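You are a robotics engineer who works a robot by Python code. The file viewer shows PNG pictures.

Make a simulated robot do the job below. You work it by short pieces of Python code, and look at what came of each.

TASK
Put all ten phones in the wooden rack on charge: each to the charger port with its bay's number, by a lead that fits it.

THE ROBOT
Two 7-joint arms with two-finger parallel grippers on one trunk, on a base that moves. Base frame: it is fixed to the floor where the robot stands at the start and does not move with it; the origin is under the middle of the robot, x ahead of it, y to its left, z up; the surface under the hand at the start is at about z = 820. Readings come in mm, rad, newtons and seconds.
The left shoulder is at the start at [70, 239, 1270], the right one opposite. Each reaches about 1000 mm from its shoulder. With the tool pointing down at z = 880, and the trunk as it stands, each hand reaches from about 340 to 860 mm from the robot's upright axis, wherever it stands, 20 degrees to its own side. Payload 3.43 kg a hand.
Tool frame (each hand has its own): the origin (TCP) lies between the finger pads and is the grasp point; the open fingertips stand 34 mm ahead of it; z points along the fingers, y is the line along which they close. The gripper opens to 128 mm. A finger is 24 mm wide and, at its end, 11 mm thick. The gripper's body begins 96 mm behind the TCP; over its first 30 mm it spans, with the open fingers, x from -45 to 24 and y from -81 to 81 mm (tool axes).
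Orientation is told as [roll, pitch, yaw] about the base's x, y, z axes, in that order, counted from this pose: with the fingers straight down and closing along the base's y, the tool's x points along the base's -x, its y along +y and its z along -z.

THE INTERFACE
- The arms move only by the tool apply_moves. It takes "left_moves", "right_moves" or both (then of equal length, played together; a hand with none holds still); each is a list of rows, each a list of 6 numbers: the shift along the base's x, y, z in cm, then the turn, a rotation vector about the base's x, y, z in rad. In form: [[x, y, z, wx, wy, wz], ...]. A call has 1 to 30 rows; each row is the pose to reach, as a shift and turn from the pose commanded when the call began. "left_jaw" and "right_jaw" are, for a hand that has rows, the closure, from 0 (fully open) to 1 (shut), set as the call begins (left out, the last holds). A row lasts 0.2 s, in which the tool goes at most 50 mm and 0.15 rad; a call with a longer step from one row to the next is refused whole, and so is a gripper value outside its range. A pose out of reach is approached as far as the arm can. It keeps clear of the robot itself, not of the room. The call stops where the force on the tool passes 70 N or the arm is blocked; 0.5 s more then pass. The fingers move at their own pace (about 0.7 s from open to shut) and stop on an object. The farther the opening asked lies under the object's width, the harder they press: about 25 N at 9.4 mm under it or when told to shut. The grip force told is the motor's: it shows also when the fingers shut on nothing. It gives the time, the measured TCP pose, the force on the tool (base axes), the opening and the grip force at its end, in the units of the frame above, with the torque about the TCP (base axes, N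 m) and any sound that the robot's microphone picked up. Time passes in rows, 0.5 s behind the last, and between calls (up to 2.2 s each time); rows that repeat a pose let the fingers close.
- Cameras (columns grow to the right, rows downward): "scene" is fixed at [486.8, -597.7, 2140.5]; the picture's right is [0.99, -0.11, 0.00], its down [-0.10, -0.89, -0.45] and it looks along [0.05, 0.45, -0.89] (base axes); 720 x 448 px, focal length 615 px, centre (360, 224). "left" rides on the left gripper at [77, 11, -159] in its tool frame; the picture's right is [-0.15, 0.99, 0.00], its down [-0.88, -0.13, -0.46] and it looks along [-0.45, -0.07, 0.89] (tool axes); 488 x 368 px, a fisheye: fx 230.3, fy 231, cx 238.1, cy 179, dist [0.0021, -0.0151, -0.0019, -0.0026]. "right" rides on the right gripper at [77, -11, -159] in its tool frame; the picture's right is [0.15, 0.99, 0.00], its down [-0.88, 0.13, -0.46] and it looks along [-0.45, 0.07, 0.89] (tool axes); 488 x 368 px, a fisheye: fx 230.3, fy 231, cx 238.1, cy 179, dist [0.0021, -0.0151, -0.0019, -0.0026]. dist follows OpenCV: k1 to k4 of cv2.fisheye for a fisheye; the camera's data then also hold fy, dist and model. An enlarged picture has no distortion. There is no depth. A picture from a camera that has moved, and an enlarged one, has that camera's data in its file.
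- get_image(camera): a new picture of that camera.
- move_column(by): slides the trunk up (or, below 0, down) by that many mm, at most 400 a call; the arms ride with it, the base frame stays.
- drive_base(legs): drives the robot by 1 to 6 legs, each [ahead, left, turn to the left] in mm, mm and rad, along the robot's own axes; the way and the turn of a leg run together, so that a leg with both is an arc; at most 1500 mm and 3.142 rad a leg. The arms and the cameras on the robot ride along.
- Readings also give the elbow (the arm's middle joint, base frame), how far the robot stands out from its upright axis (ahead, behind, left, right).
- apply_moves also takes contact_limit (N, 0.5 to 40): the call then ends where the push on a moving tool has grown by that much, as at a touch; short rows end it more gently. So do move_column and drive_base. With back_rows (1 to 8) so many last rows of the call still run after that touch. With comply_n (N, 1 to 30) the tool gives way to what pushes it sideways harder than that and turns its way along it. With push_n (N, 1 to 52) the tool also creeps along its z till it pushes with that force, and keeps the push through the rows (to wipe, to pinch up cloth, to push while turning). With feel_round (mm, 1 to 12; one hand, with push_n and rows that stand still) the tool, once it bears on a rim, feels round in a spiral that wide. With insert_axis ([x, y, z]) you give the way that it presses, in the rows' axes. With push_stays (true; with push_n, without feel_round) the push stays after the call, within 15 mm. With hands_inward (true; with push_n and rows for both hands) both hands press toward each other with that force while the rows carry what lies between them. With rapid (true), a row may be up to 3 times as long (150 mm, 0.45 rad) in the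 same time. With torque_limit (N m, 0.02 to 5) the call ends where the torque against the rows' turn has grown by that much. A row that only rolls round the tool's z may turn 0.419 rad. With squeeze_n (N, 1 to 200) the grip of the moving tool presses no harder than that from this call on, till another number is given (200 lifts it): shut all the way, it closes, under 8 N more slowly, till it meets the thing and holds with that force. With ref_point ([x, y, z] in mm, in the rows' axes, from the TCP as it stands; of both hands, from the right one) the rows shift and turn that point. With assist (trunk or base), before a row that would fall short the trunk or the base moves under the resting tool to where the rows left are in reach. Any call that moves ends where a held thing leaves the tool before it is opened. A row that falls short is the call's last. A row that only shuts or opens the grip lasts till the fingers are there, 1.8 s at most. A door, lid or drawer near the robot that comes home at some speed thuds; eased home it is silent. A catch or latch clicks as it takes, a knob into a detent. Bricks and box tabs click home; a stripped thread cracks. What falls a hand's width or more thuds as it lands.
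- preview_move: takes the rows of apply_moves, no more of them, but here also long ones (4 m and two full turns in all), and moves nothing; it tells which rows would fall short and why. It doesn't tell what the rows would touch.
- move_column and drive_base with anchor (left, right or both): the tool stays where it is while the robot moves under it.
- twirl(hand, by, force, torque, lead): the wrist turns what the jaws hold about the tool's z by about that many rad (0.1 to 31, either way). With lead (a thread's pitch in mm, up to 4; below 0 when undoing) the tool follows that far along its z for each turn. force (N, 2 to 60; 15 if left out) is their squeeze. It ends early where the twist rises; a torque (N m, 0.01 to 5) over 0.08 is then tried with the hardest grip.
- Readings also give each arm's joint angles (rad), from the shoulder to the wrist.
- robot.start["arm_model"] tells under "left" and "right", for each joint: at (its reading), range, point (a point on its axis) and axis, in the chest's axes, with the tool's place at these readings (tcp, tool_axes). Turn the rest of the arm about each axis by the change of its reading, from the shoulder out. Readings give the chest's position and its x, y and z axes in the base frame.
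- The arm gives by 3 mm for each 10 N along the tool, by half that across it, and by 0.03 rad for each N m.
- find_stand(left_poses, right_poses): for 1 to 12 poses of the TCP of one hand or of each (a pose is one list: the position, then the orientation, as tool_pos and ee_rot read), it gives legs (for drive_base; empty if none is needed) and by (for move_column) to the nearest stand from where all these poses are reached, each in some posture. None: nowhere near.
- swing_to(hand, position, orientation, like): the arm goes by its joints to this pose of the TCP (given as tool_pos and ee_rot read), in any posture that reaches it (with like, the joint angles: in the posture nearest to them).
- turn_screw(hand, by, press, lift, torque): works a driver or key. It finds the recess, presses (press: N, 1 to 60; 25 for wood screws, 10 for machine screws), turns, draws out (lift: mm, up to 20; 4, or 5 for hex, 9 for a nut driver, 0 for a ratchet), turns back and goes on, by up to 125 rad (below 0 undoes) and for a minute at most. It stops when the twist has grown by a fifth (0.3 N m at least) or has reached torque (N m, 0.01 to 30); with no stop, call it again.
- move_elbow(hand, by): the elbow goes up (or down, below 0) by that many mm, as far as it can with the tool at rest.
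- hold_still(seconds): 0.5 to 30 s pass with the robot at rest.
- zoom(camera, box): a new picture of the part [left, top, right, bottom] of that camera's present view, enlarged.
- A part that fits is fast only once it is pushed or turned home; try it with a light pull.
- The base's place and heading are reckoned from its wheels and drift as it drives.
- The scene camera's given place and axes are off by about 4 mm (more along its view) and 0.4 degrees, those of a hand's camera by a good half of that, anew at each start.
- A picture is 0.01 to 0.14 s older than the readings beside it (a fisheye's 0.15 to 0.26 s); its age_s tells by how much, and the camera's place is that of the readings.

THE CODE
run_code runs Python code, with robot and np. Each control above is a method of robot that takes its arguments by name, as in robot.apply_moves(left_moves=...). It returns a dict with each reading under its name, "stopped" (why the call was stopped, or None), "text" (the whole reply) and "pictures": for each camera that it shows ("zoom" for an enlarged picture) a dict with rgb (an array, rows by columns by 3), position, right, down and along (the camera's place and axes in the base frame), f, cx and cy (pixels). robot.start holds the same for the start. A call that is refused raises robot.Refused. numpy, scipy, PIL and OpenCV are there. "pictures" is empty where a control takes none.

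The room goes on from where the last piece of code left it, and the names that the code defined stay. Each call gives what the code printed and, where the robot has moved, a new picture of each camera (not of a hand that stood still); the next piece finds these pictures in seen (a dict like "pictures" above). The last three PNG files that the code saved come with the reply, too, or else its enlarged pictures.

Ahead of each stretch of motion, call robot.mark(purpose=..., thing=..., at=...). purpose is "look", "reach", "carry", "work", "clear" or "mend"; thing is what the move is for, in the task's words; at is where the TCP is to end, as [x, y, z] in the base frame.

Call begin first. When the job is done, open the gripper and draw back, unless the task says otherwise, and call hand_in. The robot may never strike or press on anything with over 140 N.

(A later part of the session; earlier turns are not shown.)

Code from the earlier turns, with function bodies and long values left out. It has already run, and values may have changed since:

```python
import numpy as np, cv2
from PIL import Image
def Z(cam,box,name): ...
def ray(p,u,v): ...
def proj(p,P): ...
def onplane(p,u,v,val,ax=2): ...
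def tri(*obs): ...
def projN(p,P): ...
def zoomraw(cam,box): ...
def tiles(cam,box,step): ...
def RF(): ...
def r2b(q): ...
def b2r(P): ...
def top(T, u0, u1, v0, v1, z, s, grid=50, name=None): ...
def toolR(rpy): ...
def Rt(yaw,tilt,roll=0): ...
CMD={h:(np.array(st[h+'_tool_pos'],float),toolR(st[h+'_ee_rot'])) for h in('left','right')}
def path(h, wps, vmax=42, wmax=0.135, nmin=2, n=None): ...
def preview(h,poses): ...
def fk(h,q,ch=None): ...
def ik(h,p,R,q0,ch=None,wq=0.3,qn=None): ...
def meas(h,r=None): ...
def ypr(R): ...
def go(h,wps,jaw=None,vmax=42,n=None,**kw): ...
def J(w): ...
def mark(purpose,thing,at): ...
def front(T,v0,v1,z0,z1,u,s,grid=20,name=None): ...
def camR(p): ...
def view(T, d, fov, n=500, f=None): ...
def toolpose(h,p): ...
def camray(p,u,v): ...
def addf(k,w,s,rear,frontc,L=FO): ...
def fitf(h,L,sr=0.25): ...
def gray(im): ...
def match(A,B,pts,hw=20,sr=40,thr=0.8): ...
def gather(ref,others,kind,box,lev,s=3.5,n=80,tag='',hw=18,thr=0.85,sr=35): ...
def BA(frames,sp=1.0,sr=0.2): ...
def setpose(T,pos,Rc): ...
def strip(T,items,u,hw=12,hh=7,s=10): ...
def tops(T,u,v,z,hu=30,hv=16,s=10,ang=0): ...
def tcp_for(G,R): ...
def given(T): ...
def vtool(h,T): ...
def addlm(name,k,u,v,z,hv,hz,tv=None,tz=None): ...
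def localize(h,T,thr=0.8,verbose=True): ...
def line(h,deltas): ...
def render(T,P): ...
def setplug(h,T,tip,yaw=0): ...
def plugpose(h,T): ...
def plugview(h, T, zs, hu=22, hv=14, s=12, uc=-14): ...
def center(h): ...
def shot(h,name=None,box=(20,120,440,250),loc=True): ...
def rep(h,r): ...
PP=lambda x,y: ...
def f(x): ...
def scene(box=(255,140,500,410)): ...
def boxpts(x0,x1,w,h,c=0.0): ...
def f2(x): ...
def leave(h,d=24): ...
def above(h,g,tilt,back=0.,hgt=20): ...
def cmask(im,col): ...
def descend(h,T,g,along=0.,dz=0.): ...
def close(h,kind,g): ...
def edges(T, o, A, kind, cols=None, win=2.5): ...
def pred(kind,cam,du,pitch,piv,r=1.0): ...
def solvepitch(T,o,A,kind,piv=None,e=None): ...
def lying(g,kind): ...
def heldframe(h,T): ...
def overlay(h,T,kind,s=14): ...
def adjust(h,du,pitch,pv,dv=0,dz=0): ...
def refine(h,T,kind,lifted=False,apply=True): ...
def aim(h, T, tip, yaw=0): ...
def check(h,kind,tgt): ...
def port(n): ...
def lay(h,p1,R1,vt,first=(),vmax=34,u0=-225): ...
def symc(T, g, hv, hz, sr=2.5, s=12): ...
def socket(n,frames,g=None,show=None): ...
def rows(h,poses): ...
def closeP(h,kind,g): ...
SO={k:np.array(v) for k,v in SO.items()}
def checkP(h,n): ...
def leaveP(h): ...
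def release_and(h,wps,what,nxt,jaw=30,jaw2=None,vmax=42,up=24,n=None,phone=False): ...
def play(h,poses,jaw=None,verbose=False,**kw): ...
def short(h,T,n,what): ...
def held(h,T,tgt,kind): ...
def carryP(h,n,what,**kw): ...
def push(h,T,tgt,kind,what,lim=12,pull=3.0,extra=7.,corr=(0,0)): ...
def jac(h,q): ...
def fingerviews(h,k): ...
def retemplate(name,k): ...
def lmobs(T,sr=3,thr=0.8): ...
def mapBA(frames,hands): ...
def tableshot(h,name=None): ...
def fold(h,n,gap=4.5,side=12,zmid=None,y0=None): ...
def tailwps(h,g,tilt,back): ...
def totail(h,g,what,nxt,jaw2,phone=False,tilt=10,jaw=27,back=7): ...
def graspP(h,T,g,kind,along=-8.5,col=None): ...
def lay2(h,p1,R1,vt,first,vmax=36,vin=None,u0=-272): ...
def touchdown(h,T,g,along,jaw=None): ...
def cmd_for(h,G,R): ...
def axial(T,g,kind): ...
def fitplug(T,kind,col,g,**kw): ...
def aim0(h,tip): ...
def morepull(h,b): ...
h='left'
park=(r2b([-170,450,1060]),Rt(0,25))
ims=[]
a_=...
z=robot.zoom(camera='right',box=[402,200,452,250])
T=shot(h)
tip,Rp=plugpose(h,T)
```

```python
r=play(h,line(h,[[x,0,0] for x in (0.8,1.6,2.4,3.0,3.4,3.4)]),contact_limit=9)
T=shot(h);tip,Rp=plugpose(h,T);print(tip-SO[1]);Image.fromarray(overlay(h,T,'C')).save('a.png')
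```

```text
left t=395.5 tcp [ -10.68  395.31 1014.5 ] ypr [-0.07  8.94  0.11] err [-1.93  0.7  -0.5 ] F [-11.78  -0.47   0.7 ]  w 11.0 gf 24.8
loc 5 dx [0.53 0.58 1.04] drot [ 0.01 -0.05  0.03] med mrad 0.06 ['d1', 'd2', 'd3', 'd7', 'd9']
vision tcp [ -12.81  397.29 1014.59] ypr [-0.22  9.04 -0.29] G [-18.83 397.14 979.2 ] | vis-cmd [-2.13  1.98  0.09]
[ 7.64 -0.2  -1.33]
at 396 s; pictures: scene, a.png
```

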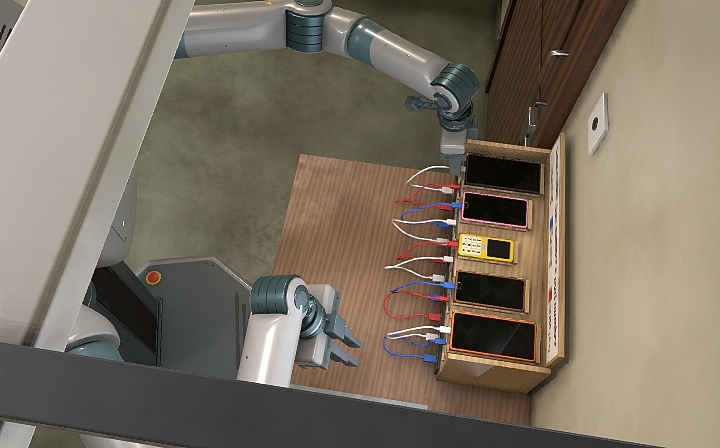

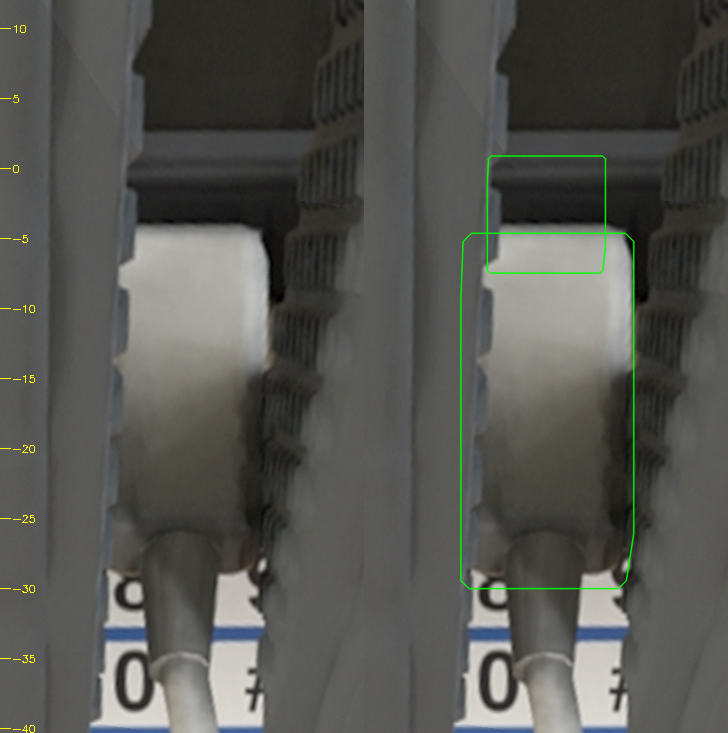

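```python
park=(r2b([-170,450,1060]),Rt(0,25))
mark('clear','plug in phone 1',park[0])
r=play(h,line(h,[[-2.2,0,0],[-3.4,0,0]]))
r=play(h,[CMD[h]],jaw=J(23))
l=leaveP(h);mid=(CMD[h][0]+RF()@[-60,12,42],Rt(0,15))
r=go(h,[l,mid])
ps=path(h,[park],vmax=30)
r=robot.apply_moves(left_moves=rows(h,ps),right_moves=[[0.0]*6]*len(ps),left_jaw=0.0,right_jaw=0.0);LAST=r
CMD[h]=meas(h,r);rep('left',r);rep('right',r);print(r['stopped'])
z=robot.zoom(camera='scene',box=[370,150,490,270]);Image.fromarray(z['pictures']['zoom']['rgb']).save('a.png')
z=robot.zoom(camera='scene',box=[370,255,490,375]);Image.fromarray(z['pictures']['zoom']['rgb']).save('b.png')
```

```text
left t=396.2 tcp [ -10.9   395.35 1014.5 ] ypr [-0.18  9.28 -0.06] err [3.18 0.04 0.  ] F [-5.76  0.63  0.1 ]  w 11.0 gf 24.8
left t=397.1 tcp [ -10.63  395.53 1014.3 ] ypr [-0.07  9.05  0.11] err [ 0.26  0.17 -0.2 ] F [-0.9   0.28 -0.5 ] Fmean [-0.08  0.07 -0.37] w 23.0 gf 0.2
left t=398.4 tcp [ -71.2   406.73 1057.  ] ypr [ 0.05 15.76 -0.34] err [-0.56 -0.79  0.7 ] F [-0.37  0.21 -0.4 ]  w 23.0 gf 0.1
left t=399.9 tcp [-170.39  452.   1059.2 ] ypr [ 0.1  25.04  0.11] err [0. 0. 0.] F [0.02 0.32 0.7 ]  w 127.8 gf 0.0
right t=399.9 tcp [-171.52  -60.76 1060.7 ] ypr [ 0.16 24.18 -0.  ] err [-0.44 -1.46  0.5 ] F [-0.26 -0.17  0.4 ]  w 128.2 gf 0.1
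None
at 400 s; pictures: scene, right, left, a.png, b.png
```

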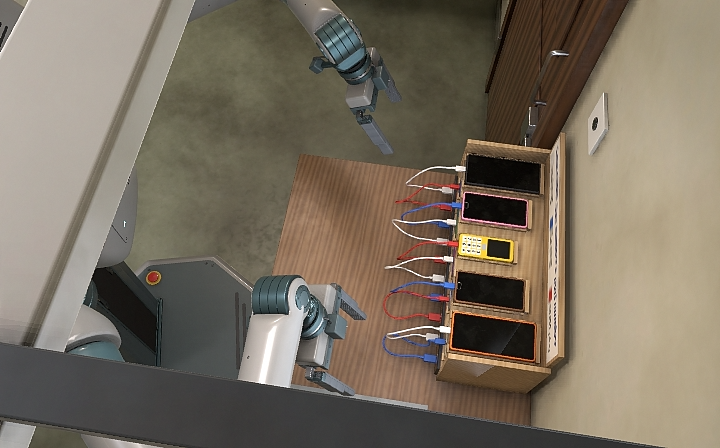

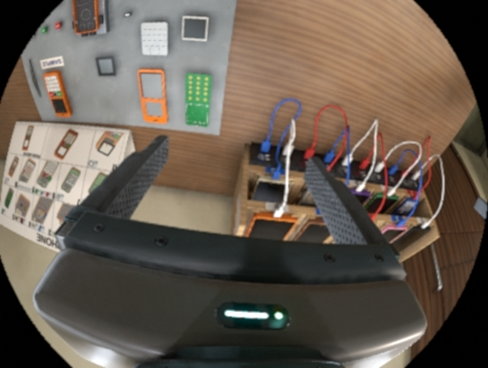

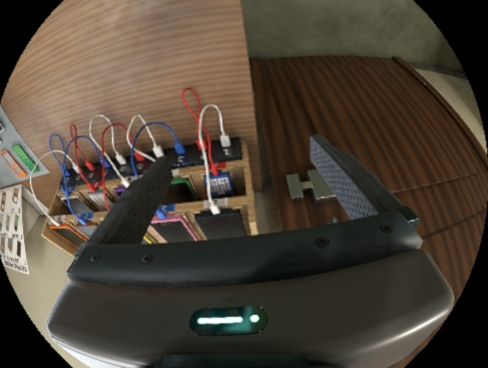

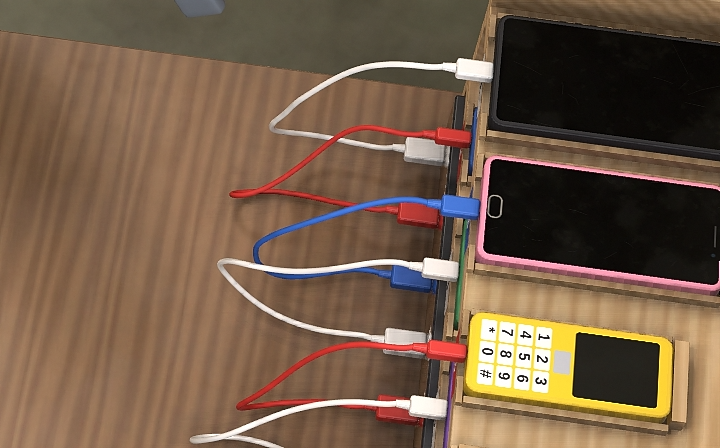

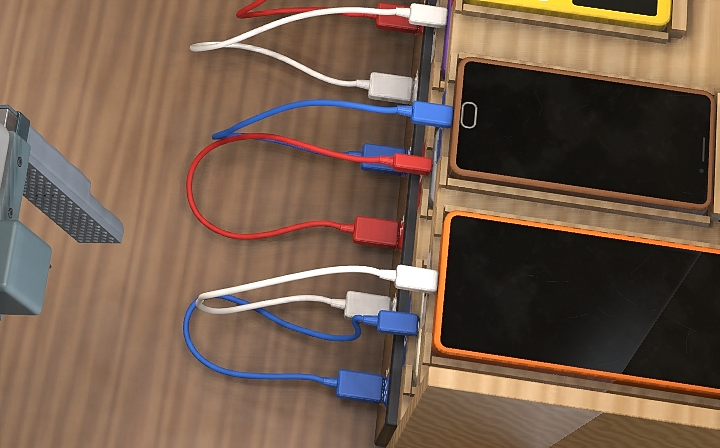

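```python
def zz(cam,box): return robot.zoom(camera=cam,box=box)['pictures']['zoom']['rgb']
A=[zz('left',b) for b in ([165,120,265,220],[95,130,185,220],[40,140,130,230])]
Image.fromarray(np.hstack(A)).save('a.png')
B=[zz('right',b) for b in ([245,130,335,220],[305,140,395,230],[360,150,450,240])]
Image.fromarray(np.hstack(B)).save('b.png')
C=[zz('scene',b) for b in ([425,160,475,215],[420,210,470,265],[415,260,465,315],[410,310,460,365])]
C=[cv2.resize(c,(400,440)) for c in C]
Image.fromarray(np.hstack(C)).save('c.png')
```

```text
at 400 s; pictures: a.png, b.png, c.png
```

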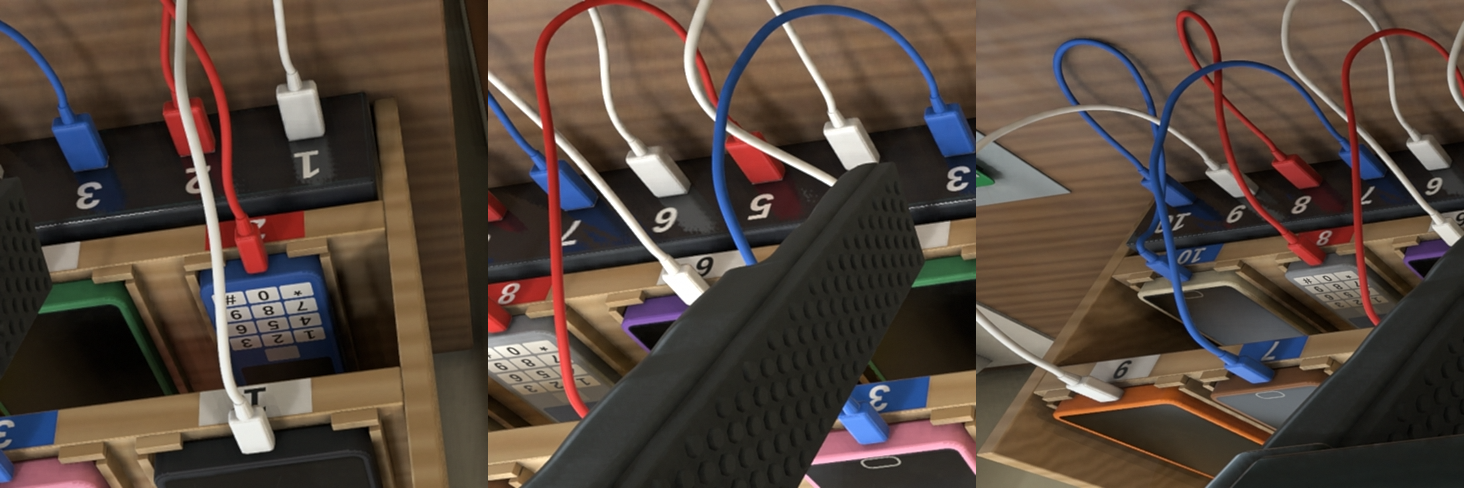

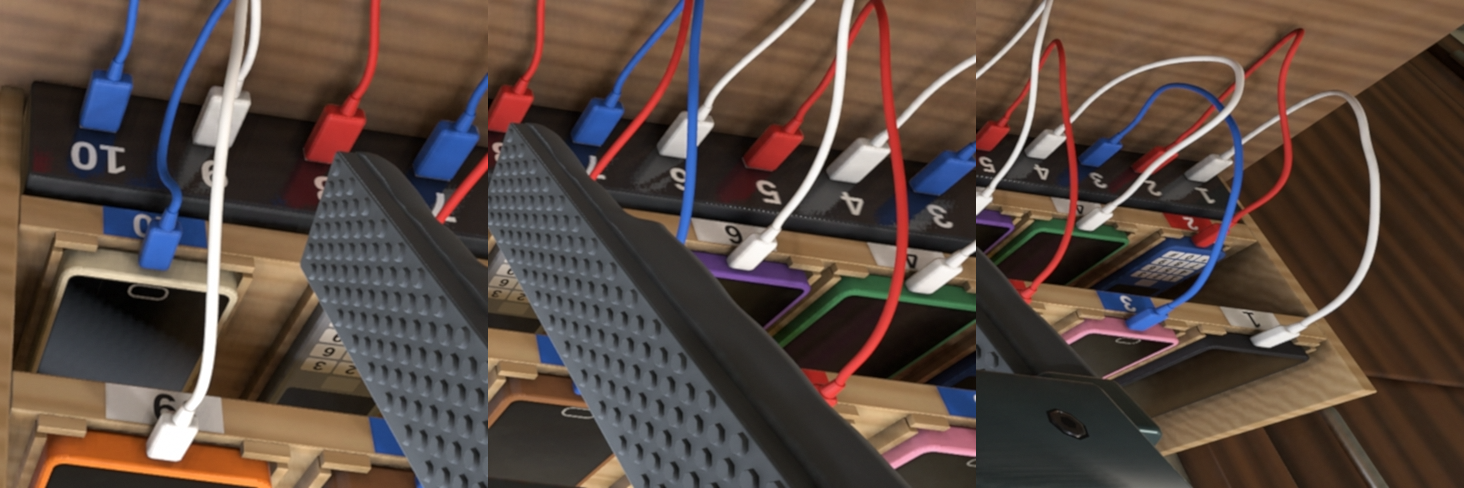

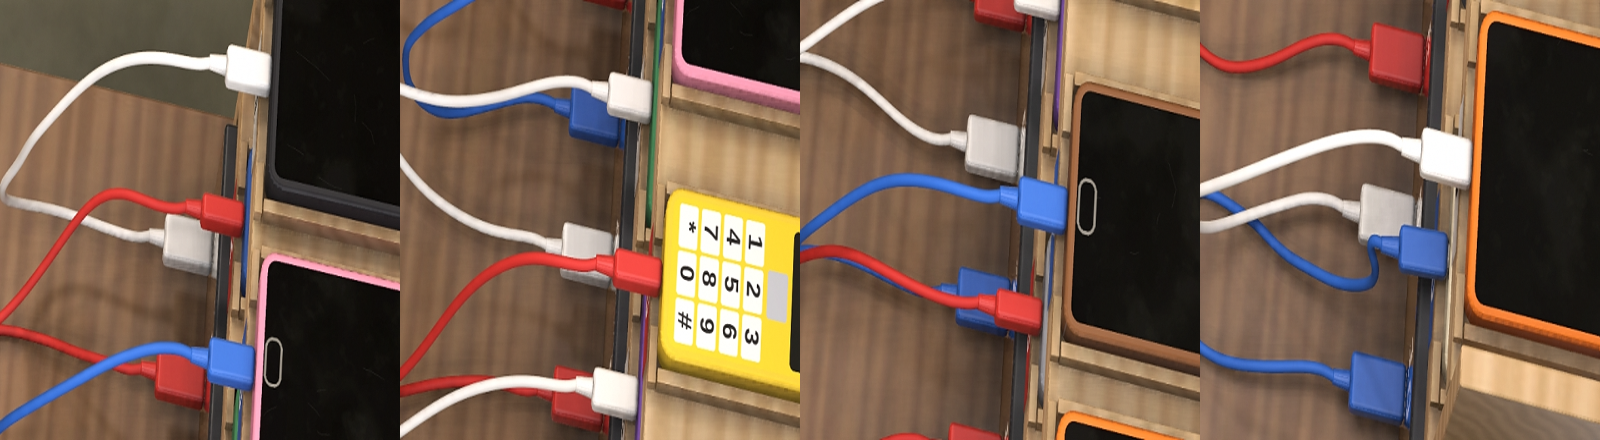

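Request:
hand_in()

```text
Handed in.
```

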